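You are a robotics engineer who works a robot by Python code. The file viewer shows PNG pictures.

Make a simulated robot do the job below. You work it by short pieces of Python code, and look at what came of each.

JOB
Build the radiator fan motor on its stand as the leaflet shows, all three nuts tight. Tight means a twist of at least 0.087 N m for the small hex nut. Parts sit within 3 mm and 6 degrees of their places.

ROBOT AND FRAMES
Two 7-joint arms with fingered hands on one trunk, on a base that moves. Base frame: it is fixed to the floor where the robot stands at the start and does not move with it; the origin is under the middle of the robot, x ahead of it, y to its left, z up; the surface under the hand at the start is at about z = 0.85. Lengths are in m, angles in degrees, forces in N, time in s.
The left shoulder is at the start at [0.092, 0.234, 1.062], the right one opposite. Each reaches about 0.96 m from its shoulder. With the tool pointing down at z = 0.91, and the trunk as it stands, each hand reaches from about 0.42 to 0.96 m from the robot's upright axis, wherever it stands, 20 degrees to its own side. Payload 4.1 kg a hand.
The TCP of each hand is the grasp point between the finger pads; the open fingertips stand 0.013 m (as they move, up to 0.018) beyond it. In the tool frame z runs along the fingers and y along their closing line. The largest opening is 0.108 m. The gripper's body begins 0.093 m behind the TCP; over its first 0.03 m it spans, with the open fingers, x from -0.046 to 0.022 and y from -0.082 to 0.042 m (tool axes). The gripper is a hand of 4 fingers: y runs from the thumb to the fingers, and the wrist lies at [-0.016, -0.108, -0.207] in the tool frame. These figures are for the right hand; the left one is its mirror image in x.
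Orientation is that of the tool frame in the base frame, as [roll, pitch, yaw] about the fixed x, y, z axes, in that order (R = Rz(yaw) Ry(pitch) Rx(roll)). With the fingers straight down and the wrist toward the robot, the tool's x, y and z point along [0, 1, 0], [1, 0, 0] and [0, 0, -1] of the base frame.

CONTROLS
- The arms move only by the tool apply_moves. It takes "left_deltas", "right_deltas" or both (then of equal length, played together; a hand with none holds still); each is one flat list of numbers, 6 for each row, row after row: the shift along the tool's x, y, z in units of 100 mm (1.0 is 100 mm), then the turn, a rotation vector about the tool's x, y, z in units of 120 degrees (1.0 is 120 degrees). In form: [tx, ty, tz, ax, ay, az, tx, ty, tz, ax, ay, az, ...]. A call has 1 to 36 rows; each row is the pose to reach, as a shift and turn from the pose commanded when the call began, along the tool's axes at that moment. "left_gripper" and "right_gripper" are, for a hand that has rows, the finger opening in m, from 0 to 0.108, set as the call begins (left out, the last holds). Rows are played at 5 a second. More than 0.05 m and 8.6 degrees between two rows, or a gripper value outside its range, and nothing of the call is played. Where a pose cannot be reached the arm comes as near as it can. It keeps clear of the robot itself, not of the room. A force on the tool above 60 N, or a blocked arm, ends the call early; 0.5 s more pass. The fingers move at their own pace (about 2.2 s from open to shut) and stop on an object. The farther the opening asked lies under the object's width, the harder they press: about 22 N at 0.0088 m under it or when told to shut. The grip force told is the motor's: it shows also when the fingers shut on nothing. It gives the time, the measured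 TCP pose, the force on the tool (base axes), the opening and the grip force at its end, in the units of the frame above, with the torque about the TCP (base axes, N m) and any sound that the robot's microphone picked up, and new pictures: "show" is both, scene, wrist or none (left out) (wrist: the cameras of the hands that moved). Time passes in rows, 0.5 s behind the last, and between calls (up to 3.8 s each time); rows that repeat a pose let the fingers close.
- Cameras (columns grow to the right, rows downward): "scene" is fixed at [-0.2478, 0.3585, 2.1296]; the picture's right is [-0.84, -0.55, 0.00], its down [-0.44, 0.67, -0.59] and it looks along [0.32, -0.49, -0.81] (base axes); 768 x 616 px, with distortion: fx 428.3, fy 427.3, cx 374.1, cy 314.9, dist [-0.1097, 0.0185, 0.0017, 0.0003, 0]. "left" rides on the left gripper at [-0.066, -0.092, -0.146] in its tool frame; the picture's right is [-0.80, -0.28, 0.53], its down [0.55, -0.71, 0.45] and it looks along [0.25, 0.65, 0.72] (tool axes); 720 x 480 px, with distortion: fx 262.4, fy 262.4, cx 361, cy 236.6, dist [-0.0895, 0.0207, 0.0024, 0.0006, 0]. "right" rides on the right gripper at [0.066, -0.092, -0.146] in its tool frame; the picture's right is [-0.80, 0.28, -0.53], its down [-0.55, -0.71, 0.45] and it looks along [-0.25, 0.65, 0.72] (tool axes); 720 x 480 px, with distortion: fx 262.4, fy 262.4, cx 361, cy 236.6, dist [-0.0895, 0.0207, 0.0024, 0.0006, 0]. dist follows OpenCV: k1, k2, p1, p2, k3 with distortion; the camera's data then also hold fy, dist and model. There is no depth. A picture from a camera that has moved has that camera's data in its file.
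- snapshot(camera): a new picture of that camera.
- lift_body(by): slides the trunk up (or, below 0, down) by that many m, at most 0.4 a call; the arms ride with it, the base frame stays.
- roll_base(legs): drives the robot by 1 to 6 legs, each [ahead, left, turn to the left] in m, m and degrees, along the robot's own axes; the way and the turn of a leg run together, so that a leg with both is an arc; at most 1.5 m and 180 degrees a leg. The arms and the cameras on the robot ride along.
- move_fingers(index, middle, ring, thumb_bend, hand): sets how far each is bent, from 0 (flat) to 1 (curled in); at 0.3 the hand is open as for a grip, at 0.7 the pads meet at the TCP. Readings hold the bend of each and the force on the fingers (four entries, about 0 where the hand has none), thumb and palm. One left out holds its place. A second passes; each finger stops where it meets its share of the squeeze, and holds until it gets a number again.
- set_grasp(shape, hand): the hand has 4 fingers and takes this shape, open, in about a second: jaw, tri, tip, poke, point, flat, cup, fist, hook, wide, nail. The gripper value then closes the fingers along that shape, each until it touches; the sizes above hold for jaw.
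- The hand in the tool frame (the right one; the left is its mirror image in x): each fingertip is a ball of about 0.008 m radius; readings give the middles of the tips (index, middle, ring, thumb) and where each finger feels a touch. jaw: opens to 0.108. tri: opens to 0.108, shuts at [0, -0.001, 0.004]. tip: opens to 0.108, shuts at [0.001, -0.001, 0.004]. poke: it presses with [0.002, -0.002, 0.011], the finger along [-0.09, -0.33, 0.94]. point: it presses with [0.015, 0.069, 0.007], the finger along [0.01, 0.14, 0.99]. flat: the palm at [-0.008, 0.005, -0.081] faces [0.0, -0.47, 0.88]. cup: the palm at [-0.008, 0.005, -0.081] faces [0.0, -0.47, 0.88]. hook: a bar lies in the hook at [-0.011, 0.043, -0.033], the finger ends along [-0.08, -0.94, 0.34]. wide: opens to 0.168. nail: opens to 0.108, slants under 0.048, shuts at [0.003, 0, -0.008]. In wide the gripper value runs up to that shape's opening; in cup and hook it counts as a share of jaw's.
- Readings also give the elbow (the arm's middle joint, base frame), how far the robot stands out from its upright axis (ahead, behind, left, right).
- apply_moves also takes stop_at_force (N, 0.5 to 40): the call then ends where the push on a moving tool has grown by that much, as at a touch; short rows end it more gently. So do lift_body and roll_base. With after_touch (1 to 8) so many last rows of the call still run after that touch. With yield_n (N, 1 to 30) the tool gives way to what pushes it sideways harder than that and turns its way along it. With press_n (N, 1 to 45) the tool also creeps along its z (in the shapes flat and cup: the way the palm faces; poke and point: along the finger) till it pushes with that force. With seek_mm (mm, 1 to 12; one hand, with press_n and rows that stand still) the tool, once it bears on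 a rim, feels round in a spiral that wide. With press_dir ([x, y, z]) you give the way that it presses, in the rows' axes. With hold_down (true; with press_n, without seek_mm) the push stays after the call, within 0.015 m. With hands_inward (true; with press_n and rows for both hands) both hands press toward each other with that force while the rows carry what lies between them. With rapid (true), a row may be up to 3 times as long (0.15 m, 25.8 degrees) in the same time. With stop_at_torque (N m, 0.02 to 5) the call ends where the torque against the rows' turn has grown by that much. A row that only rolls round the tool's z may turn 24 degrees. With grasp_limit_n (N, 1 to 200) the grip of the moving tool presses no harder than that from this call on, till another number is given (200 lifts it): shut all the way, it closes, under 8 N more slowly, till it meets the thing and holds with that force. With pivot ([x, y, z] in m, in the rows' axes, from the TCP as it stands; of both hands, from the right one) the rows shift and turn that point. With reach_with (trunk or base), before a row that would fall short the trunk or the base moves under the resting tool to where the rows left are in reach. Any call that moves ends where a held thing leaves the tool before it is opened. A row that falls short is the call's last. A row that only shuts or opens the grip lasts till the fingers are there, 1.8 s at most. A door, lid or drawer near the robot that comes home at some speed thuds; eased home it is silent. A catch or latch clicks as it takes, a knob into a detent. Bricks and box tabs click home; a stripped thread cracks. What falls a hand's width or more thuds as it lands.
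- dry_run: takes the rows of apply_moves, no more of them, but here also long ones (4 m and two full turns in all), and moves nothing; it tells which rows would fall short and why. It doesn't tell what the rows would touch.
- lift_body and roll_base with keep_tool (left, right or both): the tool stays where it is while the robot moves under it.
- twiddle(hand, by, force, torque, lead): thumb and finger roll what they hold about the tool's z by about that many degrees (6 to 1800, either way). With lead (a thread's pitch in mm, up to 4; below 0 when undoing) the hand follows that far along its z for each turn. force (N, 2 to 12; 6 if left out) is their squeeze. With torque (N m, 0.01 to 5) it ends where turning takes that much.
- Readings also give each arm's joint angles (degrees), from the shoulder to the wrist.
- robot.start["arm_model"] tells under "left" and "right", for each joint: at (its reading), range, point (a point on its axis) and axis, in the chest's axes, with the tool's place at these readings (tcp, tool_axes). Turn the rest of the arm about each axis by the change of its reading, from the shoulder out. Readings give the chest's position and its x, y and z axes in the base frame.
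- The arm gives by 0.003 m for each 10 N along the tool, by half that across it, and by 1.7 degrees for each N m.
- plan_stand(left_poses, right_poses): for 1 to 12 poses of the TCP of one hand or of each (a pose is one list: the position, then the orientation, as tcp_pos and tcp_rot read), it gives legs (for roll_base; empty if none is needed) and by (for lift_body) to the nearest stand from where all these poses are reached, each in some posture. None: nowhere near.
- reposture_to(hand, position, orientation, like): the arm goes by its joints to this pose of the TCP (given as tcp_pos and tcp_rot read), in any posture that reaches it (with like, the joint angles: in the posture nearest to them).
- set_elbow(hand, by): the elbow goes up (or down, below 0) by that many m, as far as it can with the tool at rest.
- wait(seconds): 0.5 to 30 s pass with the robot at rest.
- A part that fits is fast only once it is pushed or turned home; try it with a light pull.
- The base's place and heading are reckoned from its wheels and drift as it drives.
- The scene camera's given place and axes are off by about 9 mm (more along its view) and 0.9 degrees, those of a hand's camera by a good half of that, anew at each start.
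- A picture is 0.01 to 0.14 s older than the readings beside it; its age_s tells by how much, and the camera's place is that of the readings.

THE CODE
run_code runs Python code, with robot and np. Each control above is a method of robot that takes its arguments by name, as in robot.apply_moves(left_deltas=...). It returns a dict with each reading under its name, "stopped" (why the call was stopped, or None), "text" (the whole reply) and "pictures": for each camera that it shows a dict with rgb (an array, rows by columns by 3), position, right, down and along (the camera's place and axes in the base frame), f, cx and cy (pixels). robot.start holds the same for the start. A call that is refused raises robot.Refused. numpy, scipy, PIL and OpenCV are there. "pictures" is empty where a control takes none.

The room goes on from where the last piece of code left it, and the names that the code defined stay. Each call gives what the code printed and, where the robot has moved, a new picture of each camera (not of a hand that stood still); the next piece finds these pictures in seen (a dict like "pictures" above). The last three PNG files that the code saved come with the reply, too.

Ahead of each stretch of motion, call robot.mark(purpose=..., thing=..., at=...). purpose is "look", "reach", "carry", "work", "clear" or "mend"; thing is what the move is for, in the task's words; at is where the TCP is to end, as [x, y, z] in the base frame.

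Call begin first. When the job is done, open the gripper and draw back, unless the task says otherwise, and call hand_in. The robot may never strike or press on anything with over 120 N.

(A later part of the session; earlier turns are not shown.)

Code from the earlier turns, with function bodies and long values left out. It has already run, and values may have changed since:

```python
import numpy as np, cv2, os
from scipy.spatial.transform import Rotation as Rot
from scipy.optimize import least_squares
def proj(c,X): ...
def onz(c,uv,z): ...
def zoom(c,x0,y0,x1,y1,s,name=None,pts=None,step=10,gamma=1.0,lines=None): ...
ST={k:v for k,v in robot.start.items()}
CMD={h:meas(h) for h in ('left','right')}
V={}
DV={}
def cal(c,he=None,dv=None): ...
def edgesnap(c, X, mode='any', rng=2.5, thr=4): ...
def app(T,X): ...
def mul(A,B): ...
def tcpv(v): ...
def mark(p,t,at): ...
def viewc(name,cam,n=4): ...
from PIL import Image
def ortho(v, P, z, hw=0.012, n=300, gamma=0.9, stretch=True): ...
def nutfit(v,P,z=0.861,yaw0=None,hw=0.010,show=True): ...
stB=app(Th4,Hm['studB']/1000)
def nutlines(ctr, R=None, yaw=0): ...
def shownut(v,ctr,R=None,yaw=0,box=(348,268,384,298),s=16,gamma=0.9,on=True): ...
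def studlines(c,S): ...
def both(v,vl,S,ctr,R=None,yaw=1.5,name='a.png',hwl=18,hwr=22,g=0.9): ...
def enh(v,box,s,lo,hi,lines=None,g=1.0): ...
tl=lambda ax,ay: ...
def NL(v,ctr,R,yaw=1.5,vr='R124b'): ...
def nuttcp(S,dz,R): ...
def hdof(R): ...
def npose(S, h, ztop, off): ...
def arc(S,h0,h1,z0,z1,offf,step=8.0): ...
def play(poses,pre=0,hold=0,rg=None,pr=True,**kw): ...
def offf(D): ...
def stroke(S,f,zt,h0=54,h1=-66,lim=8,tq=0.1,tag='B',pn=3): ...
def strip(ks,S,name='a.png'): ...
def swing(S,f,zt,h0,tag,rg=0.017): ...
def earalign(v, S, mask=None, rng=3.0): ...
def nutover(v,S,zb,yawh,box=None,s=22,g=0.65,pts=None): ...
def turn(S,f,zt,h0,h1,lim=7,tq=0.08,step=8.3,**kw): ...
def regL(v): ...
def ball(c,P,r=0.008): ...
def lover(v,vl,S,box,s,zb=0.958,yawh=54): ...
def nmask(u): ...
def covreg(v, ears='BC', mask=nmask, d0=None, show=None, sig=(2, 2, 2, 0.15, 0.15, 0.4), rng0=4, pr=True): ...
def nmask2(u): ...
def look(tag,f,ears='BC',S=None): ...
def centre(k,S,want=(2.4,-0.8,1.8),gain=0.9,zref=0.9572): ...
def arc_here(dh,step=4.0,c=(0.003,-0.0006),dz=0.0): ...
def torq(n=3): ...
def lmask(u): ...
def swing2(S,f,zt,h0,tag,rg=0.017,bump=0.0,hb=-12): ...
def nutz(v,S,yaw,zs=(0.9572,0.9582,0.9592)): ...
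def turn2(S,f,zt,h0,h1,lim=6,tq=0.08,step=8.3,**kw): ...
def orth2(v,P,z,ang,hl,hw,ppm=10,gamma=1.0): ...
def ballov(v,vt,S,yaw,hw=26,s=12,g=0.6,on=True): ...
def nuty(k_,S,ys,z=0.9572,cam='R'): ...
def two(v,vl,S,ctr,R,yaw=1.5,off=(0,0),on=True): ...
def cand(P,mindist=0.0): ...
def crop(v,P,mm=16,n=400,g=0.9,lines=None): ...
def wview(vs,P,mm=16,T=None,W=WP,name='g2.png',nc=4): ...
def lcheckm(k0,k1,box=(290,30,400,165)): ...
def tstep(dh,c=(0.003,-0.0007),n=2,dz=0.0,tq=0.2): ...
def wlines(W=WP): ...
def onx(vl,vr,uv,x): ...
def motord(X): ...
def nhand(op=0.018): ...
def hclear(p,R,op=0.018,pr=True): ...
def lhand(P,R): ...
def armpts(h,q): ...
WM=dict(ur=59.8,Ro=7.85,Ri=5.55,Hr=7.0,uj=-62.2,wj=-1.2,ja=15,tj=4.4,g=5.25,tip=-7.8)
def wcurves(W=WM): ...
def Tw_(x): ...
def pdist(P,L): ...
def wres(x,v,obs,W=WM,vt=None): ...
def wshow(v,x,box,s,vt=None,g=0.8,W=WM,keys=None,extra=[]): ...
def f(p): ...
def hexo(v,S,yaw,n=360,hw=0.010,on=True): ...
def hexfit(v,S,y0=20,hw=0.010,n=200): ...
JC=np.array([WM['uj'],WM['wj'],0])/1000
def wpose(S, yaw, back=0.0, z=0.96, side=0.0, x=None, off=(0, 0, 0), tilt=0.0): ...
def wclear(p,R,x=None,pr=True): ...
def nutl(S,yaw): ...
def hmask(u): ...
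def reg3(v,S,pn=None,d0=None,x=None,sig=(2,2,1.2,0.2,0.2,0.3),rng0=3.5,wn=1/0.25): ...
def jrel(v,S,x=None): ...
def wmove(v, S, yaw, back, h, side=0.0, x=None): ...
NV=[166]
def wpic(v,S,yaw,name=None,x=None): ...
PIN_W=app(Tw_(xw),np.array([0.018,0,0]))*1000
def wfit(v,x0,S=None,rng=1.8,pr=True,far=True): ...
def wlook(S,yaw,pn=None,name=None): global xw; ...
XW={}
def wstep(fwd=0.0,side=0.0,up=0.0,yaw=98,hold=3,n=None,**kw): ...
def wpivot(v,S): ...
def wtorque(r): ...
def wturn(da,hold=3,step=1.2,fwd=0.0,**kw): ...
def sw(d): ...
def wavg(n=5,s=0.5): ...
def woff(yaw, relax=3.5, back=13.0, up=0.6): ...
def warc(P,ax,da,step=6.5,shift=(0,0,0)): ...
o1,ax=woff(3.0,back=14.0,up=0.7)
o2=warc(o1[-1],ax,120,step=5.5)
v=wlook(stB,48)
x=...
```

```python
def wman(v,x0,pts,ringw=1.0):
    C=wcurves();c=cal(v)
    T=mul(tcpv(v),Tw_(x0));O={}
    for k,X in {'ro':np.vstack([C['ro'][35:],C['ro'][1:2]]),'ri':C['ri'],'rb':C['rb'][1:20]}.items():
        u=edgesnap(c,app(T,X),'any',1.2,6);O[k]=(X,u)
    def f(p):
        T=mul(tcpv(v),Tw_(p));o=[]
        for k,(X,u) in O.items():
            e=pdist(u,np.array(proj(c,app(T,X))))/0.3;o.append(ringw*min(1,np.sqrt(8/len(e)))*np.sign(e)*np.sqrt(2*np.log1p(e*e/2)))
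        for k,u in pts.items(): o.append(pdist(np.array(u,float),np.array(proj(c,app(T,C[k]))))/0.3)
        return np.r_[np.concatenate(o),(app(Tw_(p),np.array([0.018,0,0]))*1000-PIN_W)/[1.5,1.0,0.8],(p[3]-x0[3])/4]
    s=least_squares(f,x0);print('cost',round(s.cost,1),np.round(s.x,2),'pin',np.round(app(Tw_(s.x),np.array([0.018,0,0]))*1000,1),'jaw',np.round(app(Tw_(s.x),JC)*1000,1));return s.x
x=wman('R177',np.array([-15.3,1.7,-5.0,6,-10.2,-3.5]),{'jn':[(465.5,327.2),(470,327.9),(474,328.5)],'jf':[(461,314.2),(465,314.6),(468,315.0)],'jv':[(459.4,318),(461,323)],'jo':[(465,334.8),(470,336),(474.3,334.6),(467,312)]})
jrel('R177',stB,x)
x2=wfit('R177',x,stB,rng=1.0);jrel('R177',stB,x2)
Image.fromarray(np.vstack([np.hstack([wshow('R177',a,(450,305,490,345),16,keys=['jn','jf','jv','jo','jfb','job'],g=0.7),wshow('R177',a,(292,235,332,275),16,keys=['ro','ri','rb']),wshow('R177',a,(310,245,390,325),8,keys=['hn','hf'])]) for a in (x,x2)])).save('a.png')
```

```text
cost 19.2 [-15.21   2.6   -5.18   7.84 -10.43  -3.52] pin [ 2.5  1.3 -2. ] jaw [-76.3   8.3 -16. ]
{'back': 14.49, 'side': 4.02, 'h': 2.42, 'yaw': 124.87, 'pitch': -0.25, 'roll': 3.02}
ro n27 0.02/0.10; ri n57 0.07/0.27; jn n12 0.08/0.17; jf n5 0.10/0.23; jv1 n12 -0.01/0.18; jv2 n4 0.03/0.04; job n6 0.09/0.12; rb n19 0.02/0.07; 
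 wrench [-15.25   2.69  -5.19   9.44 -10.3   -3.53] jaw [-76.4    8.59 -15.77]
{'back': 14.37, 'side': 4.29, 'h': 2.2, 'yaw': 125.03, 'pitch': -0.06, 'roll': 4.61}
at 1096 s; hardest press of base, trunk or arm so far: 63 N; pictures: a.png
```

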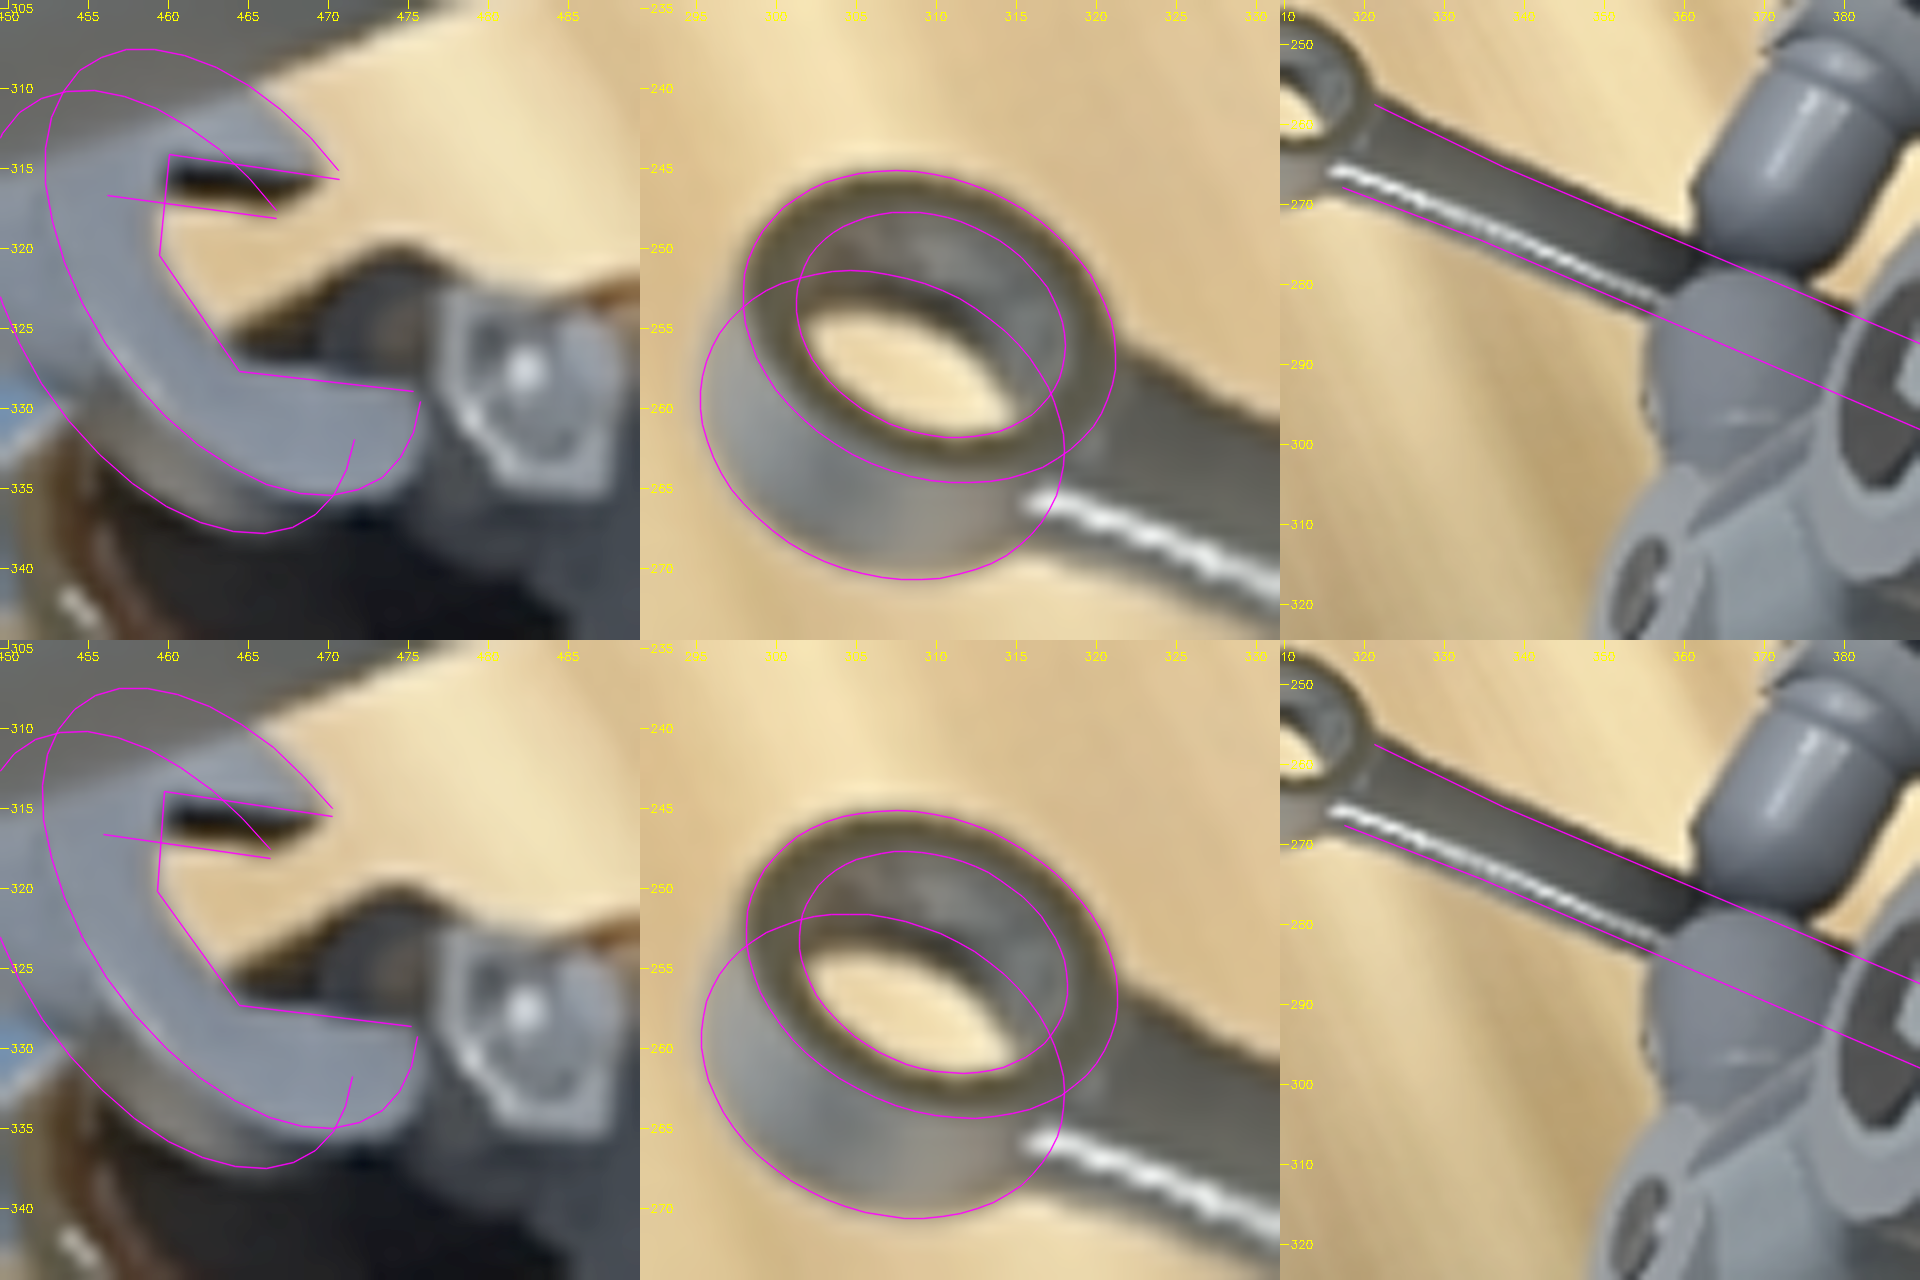

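```python
xw=x2.copy();XW['R177']=x2.copy()
print(WM)
def nutinw(v,x,pn,dz):
    # nut-top centre pixel -> (back, side) in the jaws' frame, the nut's top dz above the wrench's middle plane at the jaws
    T=mul(tcpv(v),Tw_(x));J=app(T,JC);P=onz(cal(v),np.array(pn,float),J[2]+dz/1000);P=np.array(P).reshape(-1)[:3]
    e=Rot.from_matrix(T[1]).as_euler('ZYX',degrees=True);s=np.radians(e[0]+195);d=np.array([np.cos(s),np.sin(s)]);n=np.array([-d[1],d[0]])
    return round((P[:2]-J[:2])@d*1000,2),round((J[:2]-P[:2])@n*1000,2)
for dz in (1,2,3,4):
    print(dz,[nutinw(v,XW[v],pn,dz) for v,pn in (('R173',(467.6,325.2)),('R174',(467.4,325.2)),('R175',(467.8,323.8)),('R176',(467.2,323.4)),('R177',(482.4,329.2)))])
O=reg3('R177',stB,np.array([482.4,329.2]),d0=DV['R171'],sig=(1.5,1.5,0.8,0.25,0.25,0.4),rng0=2.5);jrel('R177',stB,xw)
print({k:np.round(DV[k],2).tolist() for k in ('R168','R169','R170','R171','R172')})
wpic('R177',stB,49,'a.png',xw)
```

```text
{'ur': 59.8, 'Ro': np.float64(7.632779895899397), 'Ri': np.float64(5.513281709549607), 'Hr': np.float64(6.933142518731633), 'uj': np.float64(-62.329957355367625), 'wj': -1.2, 'ja': 15, 'tj': 4.4, 'g': 5.25, 'tip': -7.8}
1 [(np.float64(1.95), np.float64(-0.66)), (np.float64(1.87), np.float64(-0.2)), (np.float64(2.01), np.float64(-0.28)), (np.float64(1.62), np.float64(-1.1)), (np.float64(16.98), np.float64(4.24))]
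2 [(np.float64(0.89), np.float64(-0.15)), (np.float64(0.82), np.float64(0.3)), (np.float64(0.97), np.float64(0.2)), (np.float64(0.6), np.float64(-0.61)), (np.float64(15.78), np.float64(4.7))]
3 [(np.float64(-0.17), np.float64(0.37)), (np.float64(-0.22), np.float64(0.8)), (np.float64(-0.07), np.float64(0.68)), (np.float64(-0.43), np.float64(-0.13)), (np.float64(14.58), np.float64(5.15))]
4 [(np.float64(-1.22), np.float64(0.89)), (np.float64(-1.26), np.float64(1.3)), (np.float64(-1.12), np.float64(1.16)), (np.float64(-1.45), np.float64(0.35)), (np.float64(13.39), np.float64(5.6))]
n157 0.22/0.40; n34 0.13/0.34; n35 0.55/0.21; nut [-0.43 -0.27] 
 R177 [ 2.09  1.79 -1.41  0.25 -0.48 -0.25] true z 0.9571 meas 0.9584
{'back': 14.82, 'side': 4.74, 'h': 2.49, 'yaw': 124.69, 'pitch': -0.09, 'roll': 4.78}
{'R168': [1.18, 1.05, -0.63, 0.12, -1.09, 0.03], 'R169': [0.93, 0.51, -0.36, 0.13, -1.13, -0.04], 'R170': [0.69, 0.87, -0.63, 0.22, -1.11, -0.07], 'R171': [0.71, 1.54, -0.91, 0.1, -0.96, -0.04], 'R172': [0.43, 0.83, -1.05, 0.07, -1.01, -0.08]}
at 1096 s; hardest press of base, trunk or arm so far: 63 N; pictures: a.png
```

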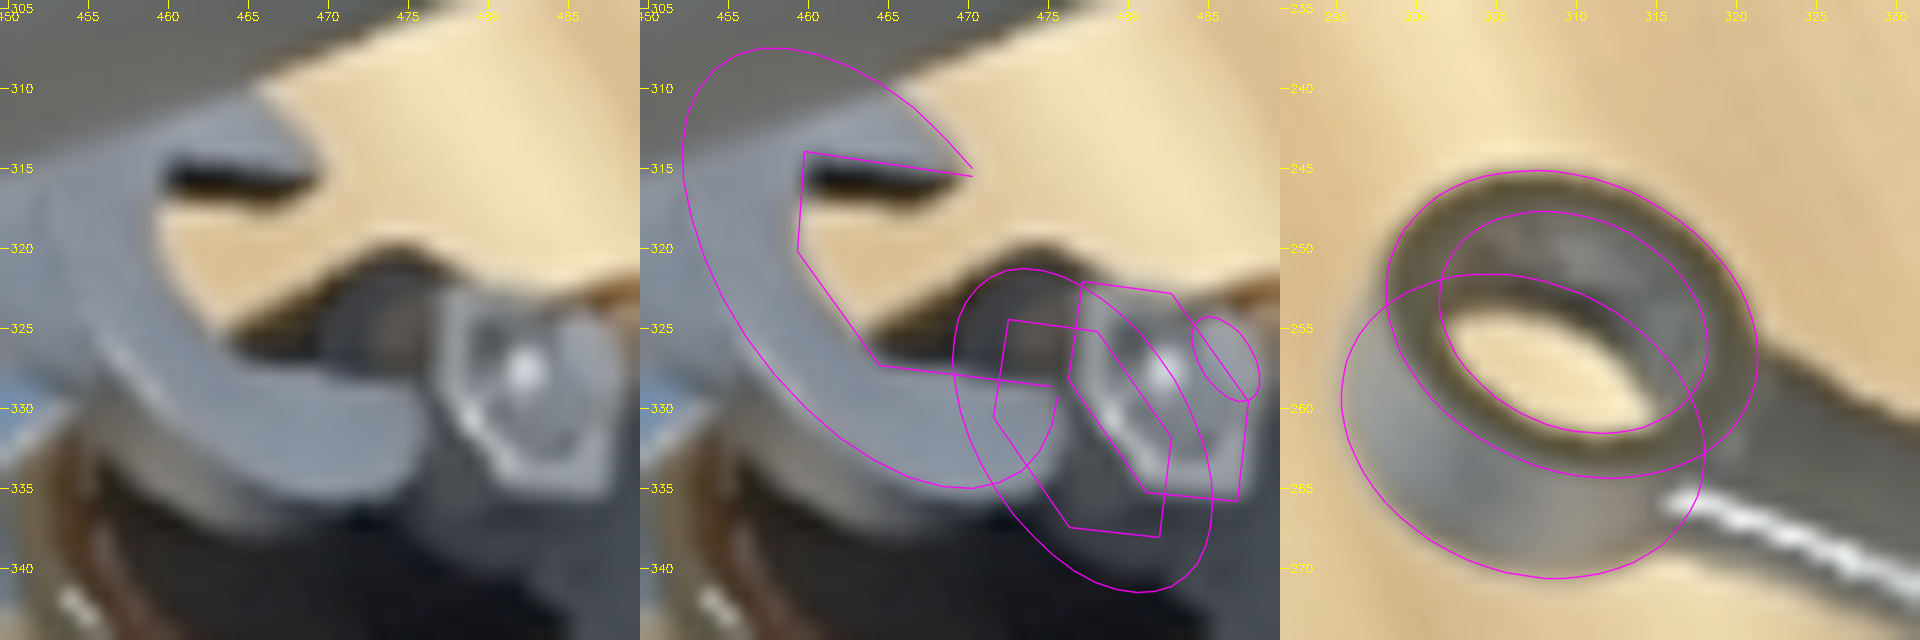

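```python
xm=xw.copy();xm[3]=8.0
P=wmove('R177',stB,124.3,13.5,3.5,0.0,x=xm);print(np.round((P[0]-CMD['right'][0])*1000,1),np.round(np.degrees(Rot.from_matrix(P[1]@CMD['right'][1].T).as_rotvec()),1),hclear(*P,0.004,pr=False)[1])
mark('work','set the wrench on nut B again',P[0])
p0,R0=CMD['right'];rv=Rot.from_matrix(P[1]@R0.T).as_rotvec()
out=[(p0+(P[0]-p0)*s+np.array([0,0,0.0005*np.sin(np.pi*s)]),Rot.from_rotvec(rv*s).as_matrix()@R0) for s in (0.15,0.4,0.7,0.9,1.0)]
r=play(out,hold=3,stop_at_force=3)
def wlook2(S,yaw,pn=None,name=None):
    global xw
    NV[0]+=1;v='R%d'%NV[0];pv='R%d'%(NV[0]-1);viewc(v,'right',16);DV[v]=DV[pv].copy()
    reg3(v,S,pn,sig=(1.5,1.5,0.8,0.25,0.25,0.4),rng0=2.5)
    # coarse search for the jaws first: the best edge score over pitch and yaw in the pinch
    im=cv2.GaussianBlur(V[v]['rgb'].astype(np.float32).mean(-1),(0,0),0.6);gx=cv2.Sobel(im,cv2.CV_32F,1,0);gy=cv2.Sobel(im,cv2.CV_32F,0,1);C=wcurves();c=cal(v);best=[]
    seg=lambda X,a,b,n=10:X[0]+(X[1]-X[0])*np.linspace(a,b,n)[:,None]
    cs=[seg(C['jn'],0.15,0.92),seg(C['jf'],0.15,0.92),seg(C['jv'][:2],0.15,0.85,6),seg(C['jv'][1:],0.15,0.85,6),C['jo'][:4],C['jo'][-7:]]
    from scipy.ndimage import map_coordinates
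    for dp in np.arange(-2.5,2.6,0.25):
        for dy in np.arange(-3.5,3.6,0.25):
            x=xw.copy();x[4]+=dp;x[5]+=dy;x[:3]+=(app(Tw_(xw),np.array([0.03,0,0]))-app(Tw_(x),np.array([0.03,0,0])))*1000;T=mul(tcpv(v),Tw_(x));sc=0
            for X in cs:
                u=np.array(proj(c,app(T,X)));t=np.gradient(u,axis=0);t/=np.linalg.norm(t,axis=1)[:,None]
                g=map_coordinates(gx,[u[:,1],u[:,0]],order=1)*-t[:,1]+map_coordinates(gy,[u[:,1],u[:,0]],order=1)*t[:,0];sc+=np.sqrt(abs(g.mean()))
            best.append((sc-0.15*(dp**2+dy**2)**0.5,x))
    x0=max(best,key=lambda a:a[0])[1];x=wfit(v,x0,S,rng=1.3);XW[v]=x;xw=x.copy()
    jrel(v,S,x);wpic(v,S,yaw,name,x);return v
v=wlook2(stB,49)
```

```text
[-1.5 -4.   0.9] [ 2.  -2.7 -0.3] studB 49.9 earB 52.7 can 64.6
t 1097.3 hd 31.6 z 0.9595 op 0.0000 g 10.3 F [-1.09, 1.56, 0.27] T [-0.02, -0.07, 0.05] tips [[3.9, 8.5, -7.0], [2.2, -8.5, -8.2]] touch [[4.0, 6.9, 0.4], [4.3, -3.2, -1.6]]  
n179 0.02/0.36; n34 0.23/0.19; n35 0.48/0.10; 
 R178 [ 2.93  0.79 -1.6   0.31 -0.32 -0.21] true z 0.9579 meas 0.9595
ro n27 0.07/0.13; ri n55 0.08/0.27; jn n12 0.11/0.12; jv1 n12 0.02/0.16; job n6 0.22/0.11; rb n19 0.10/0.16; 
 wrench [-15.11   2.92  -5.14   9.99  -9.76  -4.44] jaw [-76.28   9.8  -15.  ]
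{'back': 11.95, 'side': 1.54, 'h': 2.49, 'yaw': 125.46, 'pitch': 0.67, 'roll': 1.97}
at 1097 s; hardest press of base, trunk or arm so far: 63 N; pictures: scene, right, wR178.png
```

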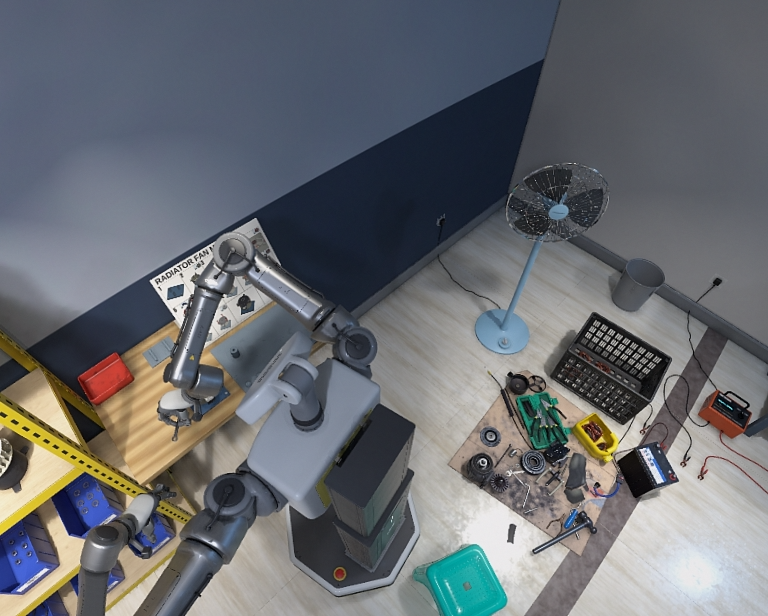

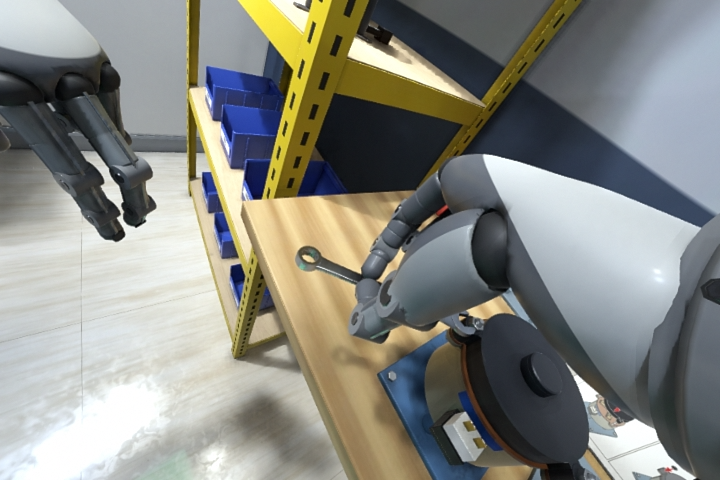

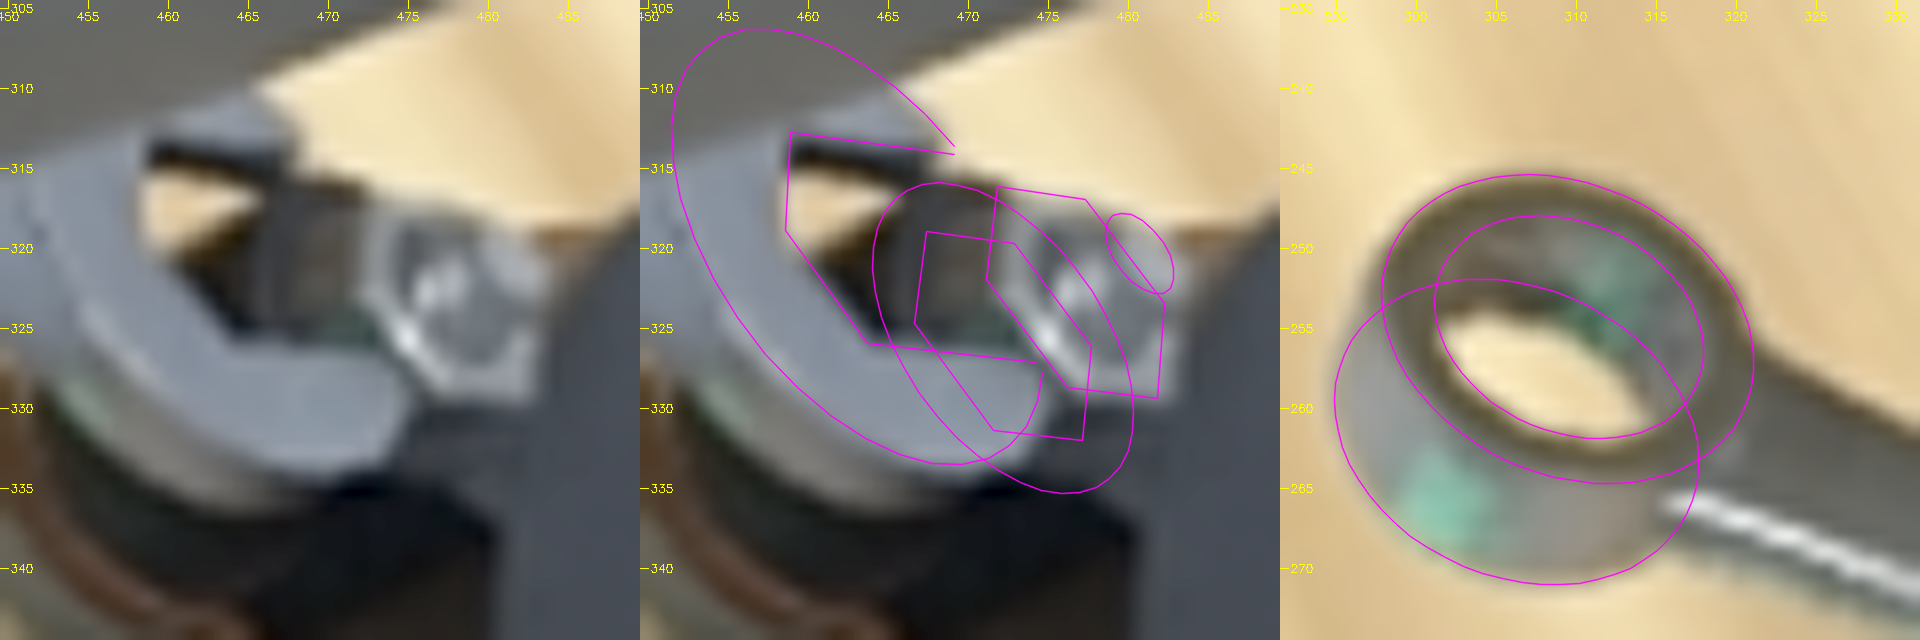

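```python
r=wstep(-1.6,0.0,2.0,yaw=124.5,n=3)
v=wlook2(stB,49)
```

```text
t 1098.6 push back 0.13 side 0.01 up -0.39 T [0.04, 0.02, 0.04] g 9.8 op 0.0  
n180 -0.04/0.38; n33 0.25/0.14; n35 0.48/0.08; 
 R179 [ 3.14  0.5  -1.55  0.32 -0.19 -0.21] true z 0.9599 meas 0.9627
ro n27 0.12/0.16; ri n60 0.09/0.25; jn n12 0.07/0.17; jf n5 -0.02/0.09; jv1 n12 0.08/0.15; jv2 n3 -0.28/0.05; job n6 0.13/0.06; rb n19 0.05/0.13; 
 wrench [-15.25   2.66  -4.59  10.86  -8.2   -3.63] jaw [-76.76   8.58 -12.82]
{'back': 13.47, 'side': 0.44, 'h': 2.05, 'yaw': 124.79, 'pitch': 2.37, 'roll': 2.96}
at 1099 s; hardest press of base, trunk or arm so far: 63 N; pictures: scene, wR179.png
```

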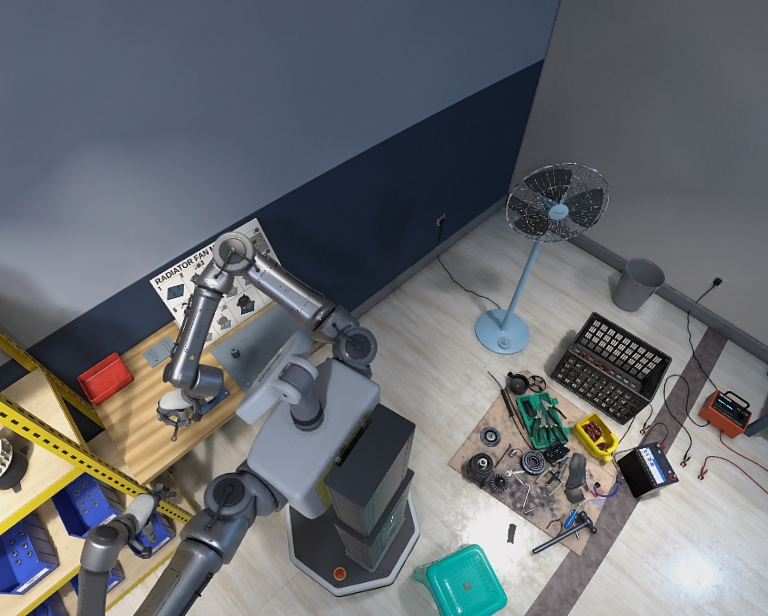

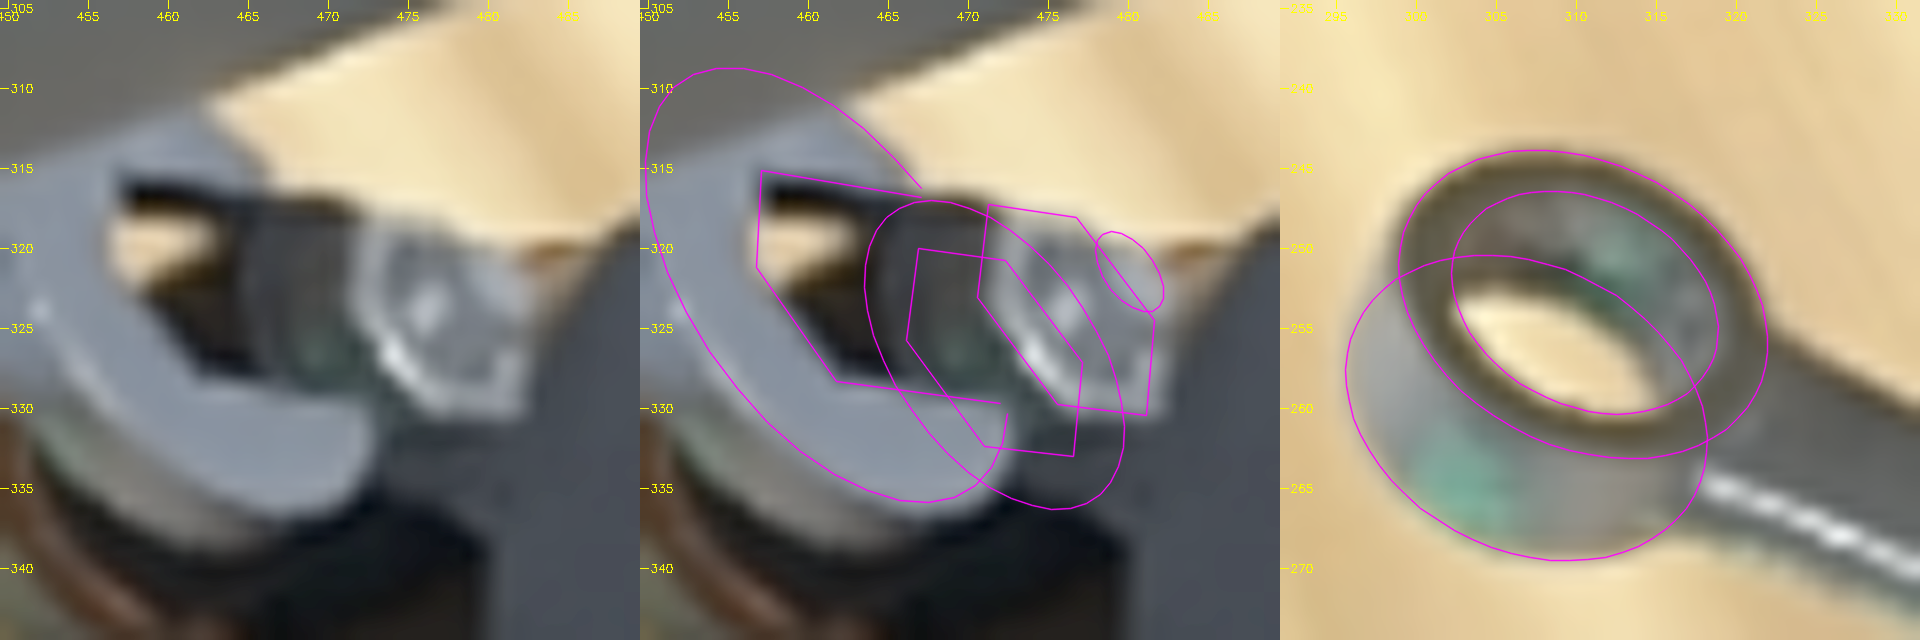

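```python
viewc('L179','left',16);DV['L179']=DV['L166'].copy()
c=cal('L179');u=np.array(proj(c,CMD['right'][0])).ravel();u2=np.array(proj(c,stB)).ravel();print(u,u2,c['position'])
x0,y0=int(min(u[0],u2[0])-60),int(min(u[1],u2[1])-50)
Image.fromarray(zoom(V['L179'],x0,y0,x0+180,y0+120,10,gamma=0.7,step=10)).save('a.png')
Image.fromarray(np.hstack([zoom(V[v],335,245,415,325,8,gamma=0.7,step=10) for v in ('R169','R174','R179')])).save('b.png')
print(ST['right_finger forces'],ST['right_bend'],ST['right_fingertips'],ST.get('right_touch'))
```

```text
[268.2318 109.371 ] [253.7308  92.9213] [0.255  0.5401 1.0545]
[17.8, 0.1, 0.0, 0.0, 10.9, 0.0] [0.73, 1.0, 1.0, 0.27] [[0.0039, 0.0085, -0.007], [-0.009, -0.0015, -0.0633], [-0.0278, -0.0045, -0.0698], [0.0022, -0.0085, -0.0082]] [[0.0019, 0.0068, -0.0004], None, None, [0.0018, -0.003, -0.0004]]
at 1099 s; hardest press of base, trunk or arm so far: 63 N; pictures: a.png, b.png
```

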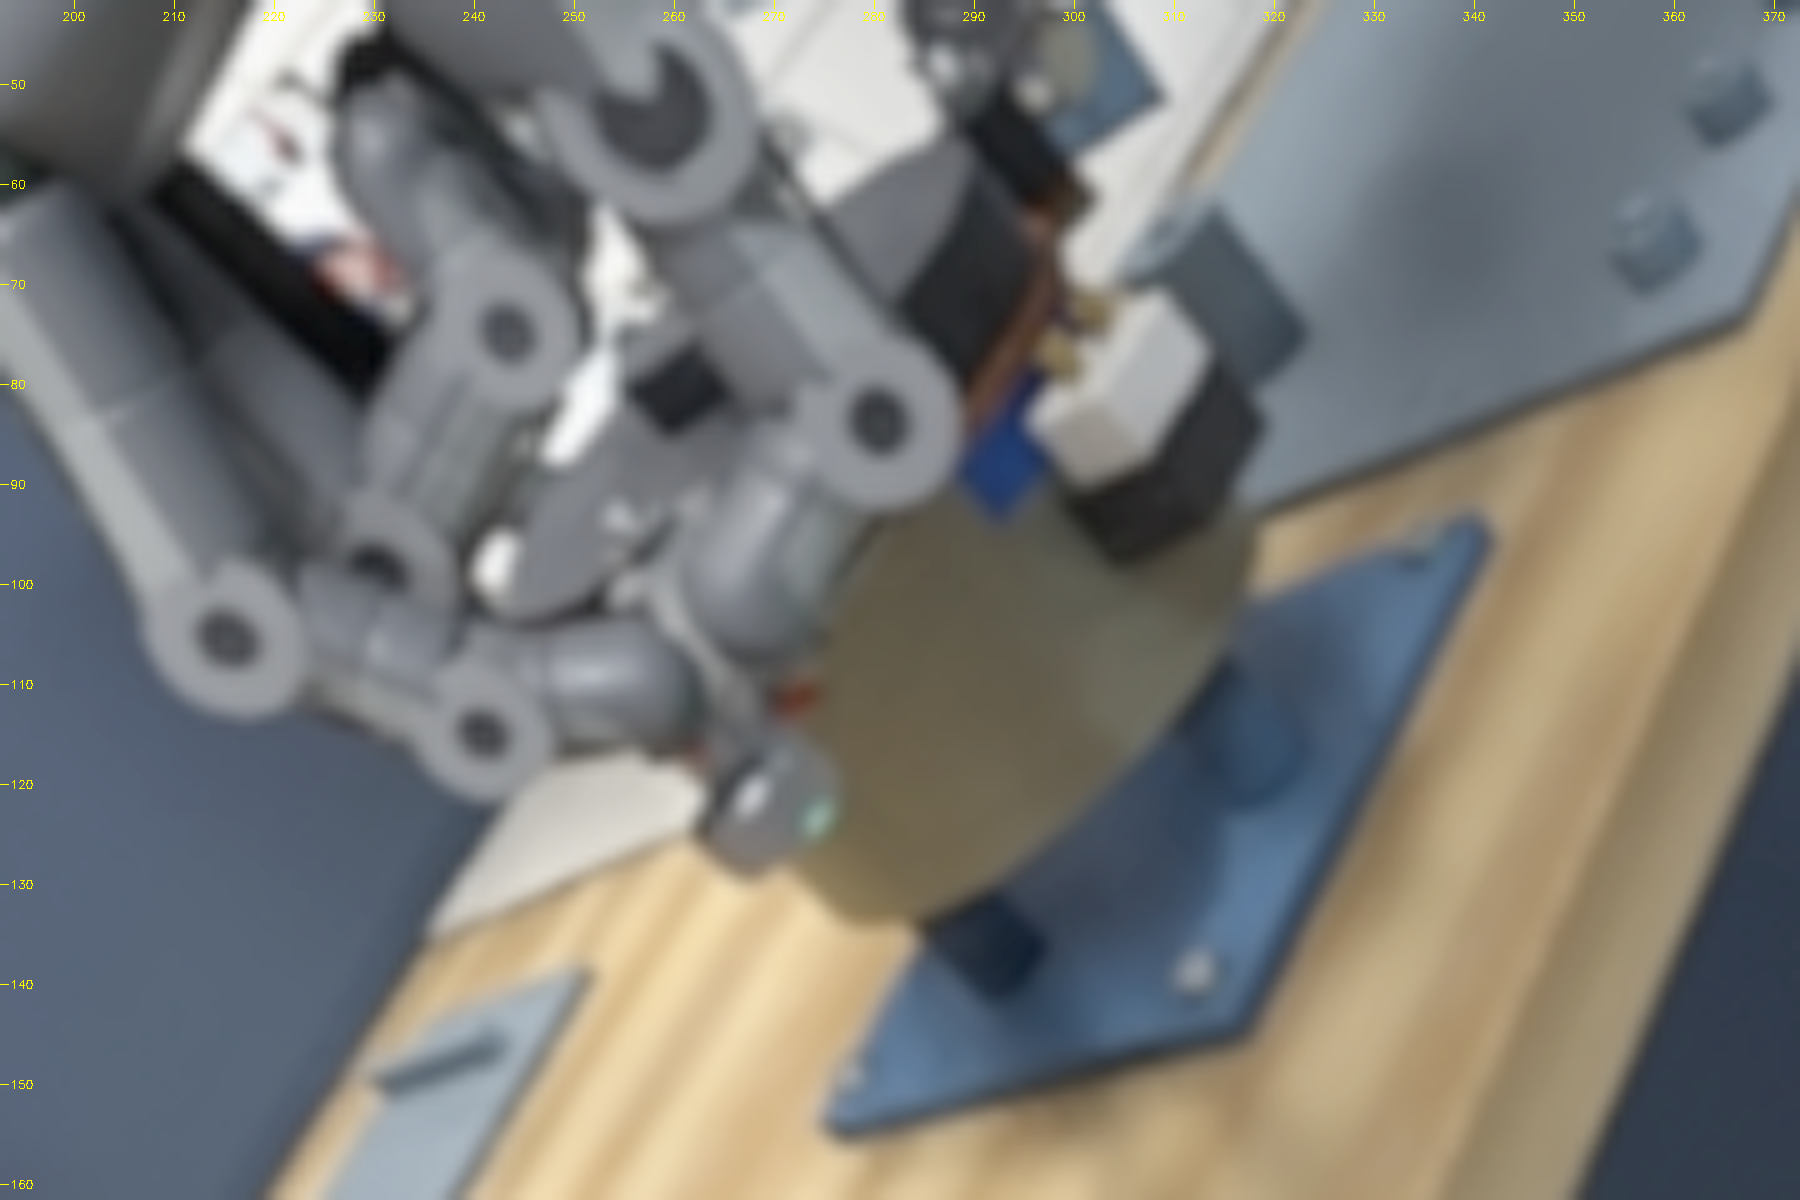

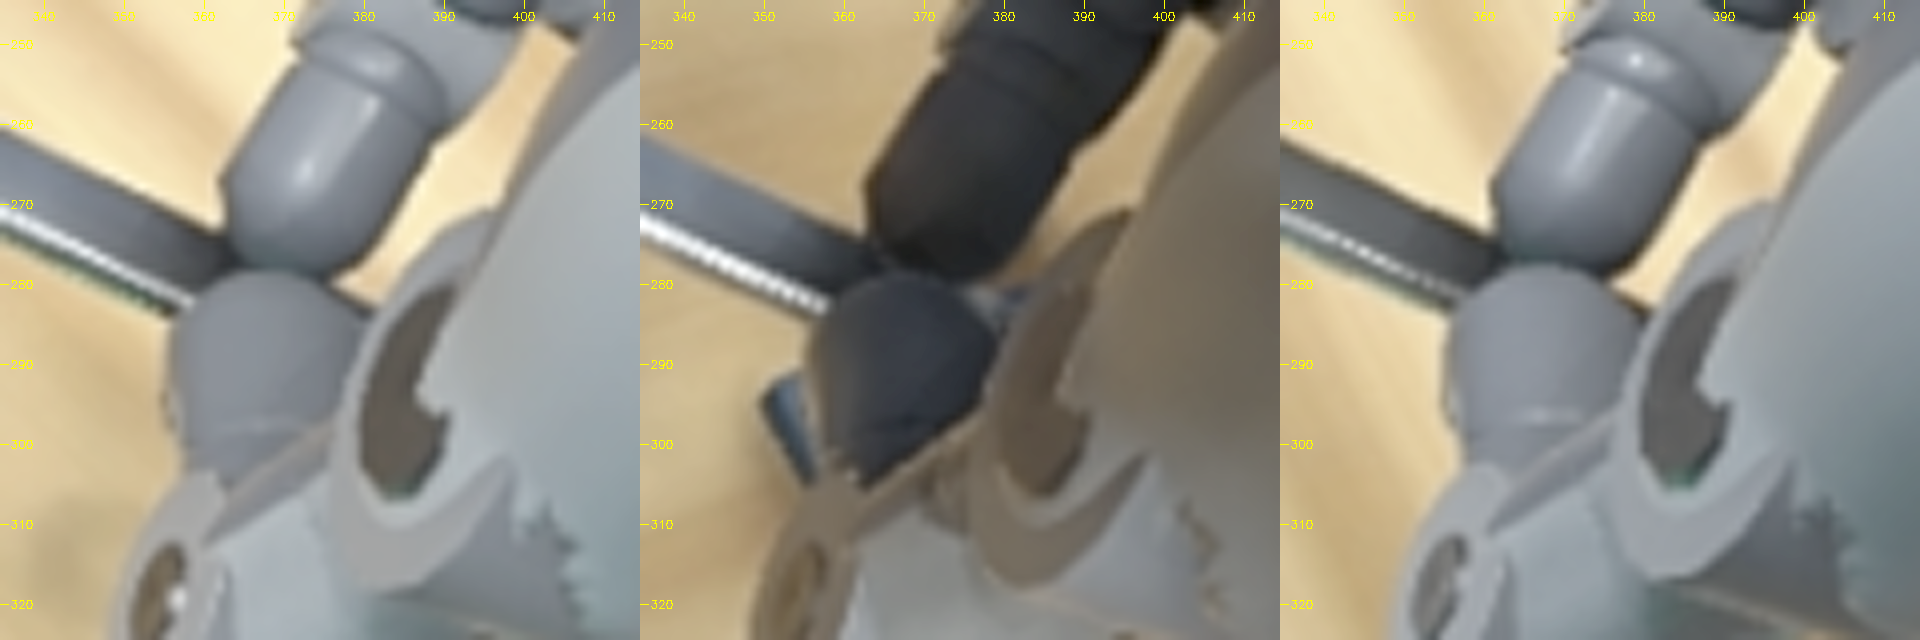

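```python
xm=xw.copy();xm[3]=10.0;xm[4]=-8.6
P=wmove('R179',stB,124.3,13.5,4.0,0.0,x=xm);print(np.round((P[0]-CMD['right'][0])*1000,1),np.round(np.degrees(Rot.from_matrix(P[1]@CMD['right'][1].T).as_rotvec()),1),hclear(*P,0.004,pr=False)[1])
p0,R0=CMD['right'];rv=Rot.from_matrix(P[1]@R0.T).as_rotvec()
out=[(p0+(P[0]-p0)*s,Rot.from_rotvec(rv*s).as_matrix()@R0) for s in (0.25,0.65,1.0)]
r=play(out,hold=3,stop_at_force=3)
v=wlook2(stB,49)
```

```text
[ 0.4  0.2 -1.3] [-0.4 -2.8 -0.4] studB 53.2 earB 56.2 can 67.9
t 1100.0 hd 31.7 z 0.9604 op 0.0000 g 9.9 F [0.28, -0.09, -0.16] T [0.0, 0.01, 0.04] tips [[3.9, 8.5, -7.0], [2.2, -8.5, -8.2]] touch [[2.5, 7.1, -0.2], [2.3, -2.3, -0.3]]  
n204 -0.02/0.28; n33 0.18/0.30; n35 0.52/0.10; 
 R180 [ 2.7   0.91 -2.25  0.45  0.02 -0.26] true z 0.9579 meas 0.9604
ro n27 0.11/0.18; ri n58 0.10/0.29; jn n12 0.10/0.16; jf n5 0.01/0.16; jv1 n12 0.12/0.12; jv2 n4 -0.14/0.05; job n7 0.18/0.09; rb n19 0.05/0.13; 
 wrench [-15.22   2.65  -4.58  11.23  -8.06  -3.57] jaw [-76.76   8.52 -12.65]
{'back': 14.13, 'side': 0.02, 'h': 2.34, 'yaw': 124.3, 'pitch': 0.8, 'roll': 1.31}
at 1100 s; hardest press of base, trunk or arm so far: 63 N; pictures: scene, wR180.png
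```

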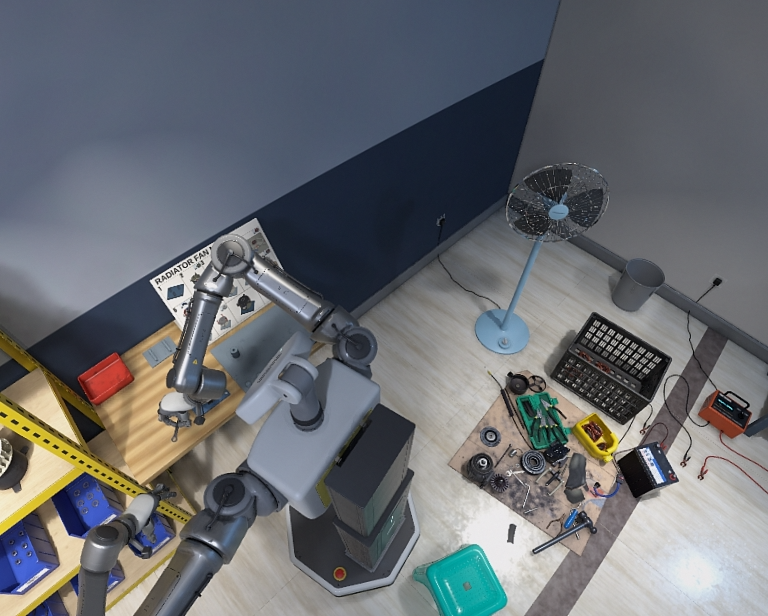

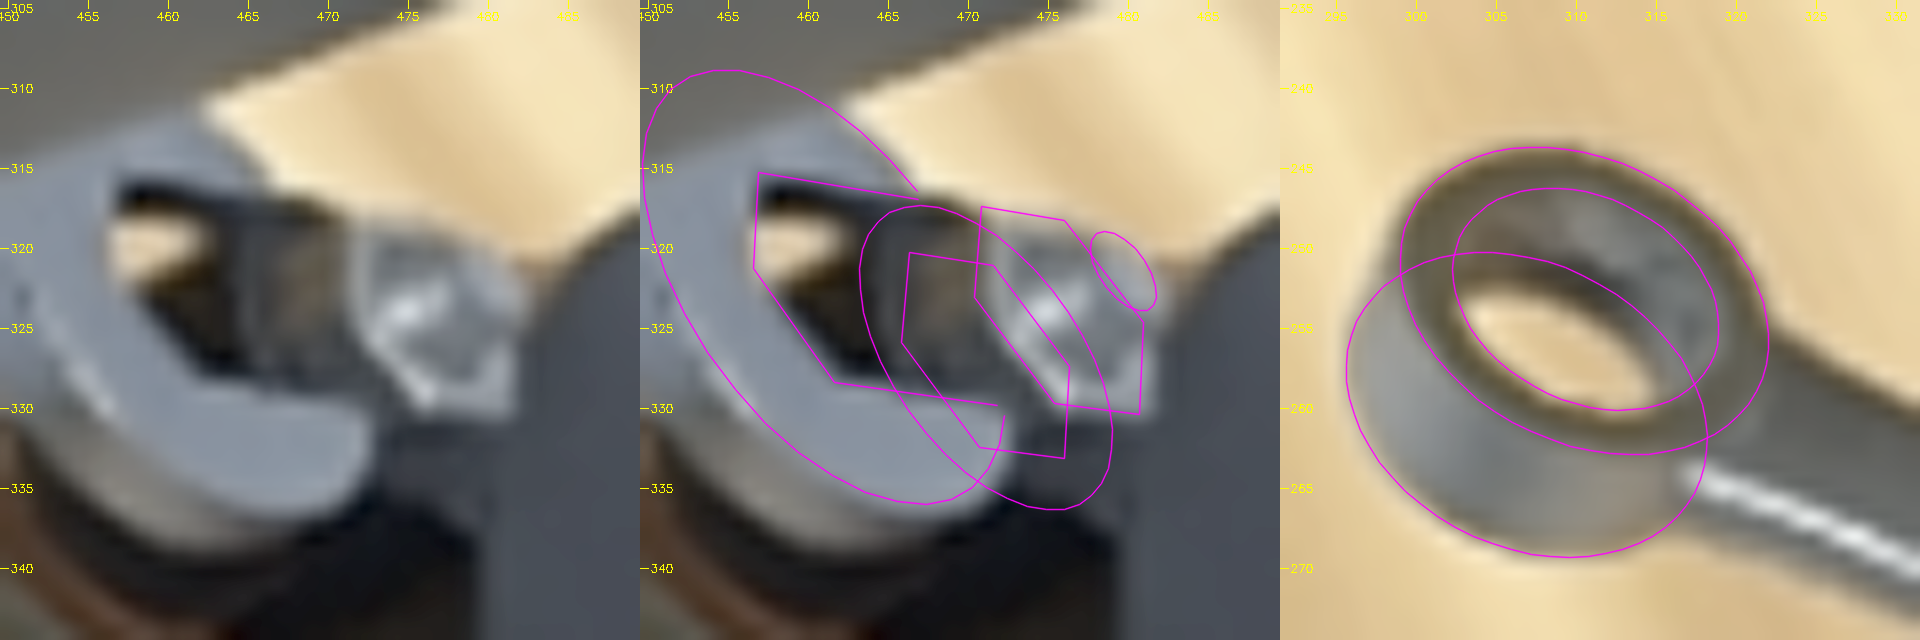

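```python
for dz in (1.5,2.7,4): print(dz,nutinw('R180',xw,(476.2,324.5),dz))
def won(yaw,fwd,side=0.0,up=0.0,down=0.0,**kw):
    s=np.radians(yaw+195);d=np.array([np.cos(s),np.sin(s),0]);nn=np.array([-d[1],d[0],0]);p,R=CMD['right'];z=np.array([0,0,1.])
    n=int(np.ceil(fwd/1.6));out=[(p+(side*nn+up*z)*0.6/1000,R),(p+(side*nn+up*z+0.5*d)/1000,R)]+[(p+(side*nn+(up-down*max(0,(i/n-0.55)/0.45))*z+d*(0.5+(fwd-0.5)*i/n))/1000,R) for i in range(1,n+1)]
    r=play(out,hold=3,pr=False,**kw);F=np.array(r.get('right_mean force',r['right_force']))
    print('t %.1f push back %.2f side %.2f up %.2f'%(r['time_s'],-F@d,F@nn,F[2]),'T',r['right_wrist_torque'],'g',r['right_gripper_force'],'op',r['right_opening'],'went %.1f'%((CMD['right'][0]-p)@d*1000),r['stopped'] or '',r.get('heard',''));return r
r=won(124.3,12.6,side=-0.4,up=1.2,down=0.5,stop_at_force=2.5)
v=wlook2(stB,49)
```

```text
1.5 (np.float64(15.93), np.float64(-0.19))
2.7 (np.float64(14.33), np.float64(0.53))
4 (np.float64(12.59), np.float64(1.31))
t 1102.8 push back 0.15 side 0.10 up -0.49 T [0.0, 0.01, 0.06] g 9.9 op 0.0 went 12.6  
n196 -0.05/0.32; n34 0.15/0.34; n35 0.48/0.09; 
 R181 [ 2.46  0.96 -2.01  0.45  0.05 -0.29] true z 0.9589 meas 0.9607
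ro n27 0.10/0.14; ri n60 0.06/0.25; job n5 0.00/0.08; rb n19 0.09/0.14; 
 wrench [-15.19   2.64  -4.58  11.07  -8.09  -3.78] jaw [-76.7    8.73 -12.67]
{'back': 1.73, 'side': -0.32, 'h': 3.3, 'yaw': 124.46, 'pitch': 0.77, 'roll': 1.16}
at 1103 s; hardest press of base, trunk or arm so far: 63 N; pictures: scene, right, wR181.png
```

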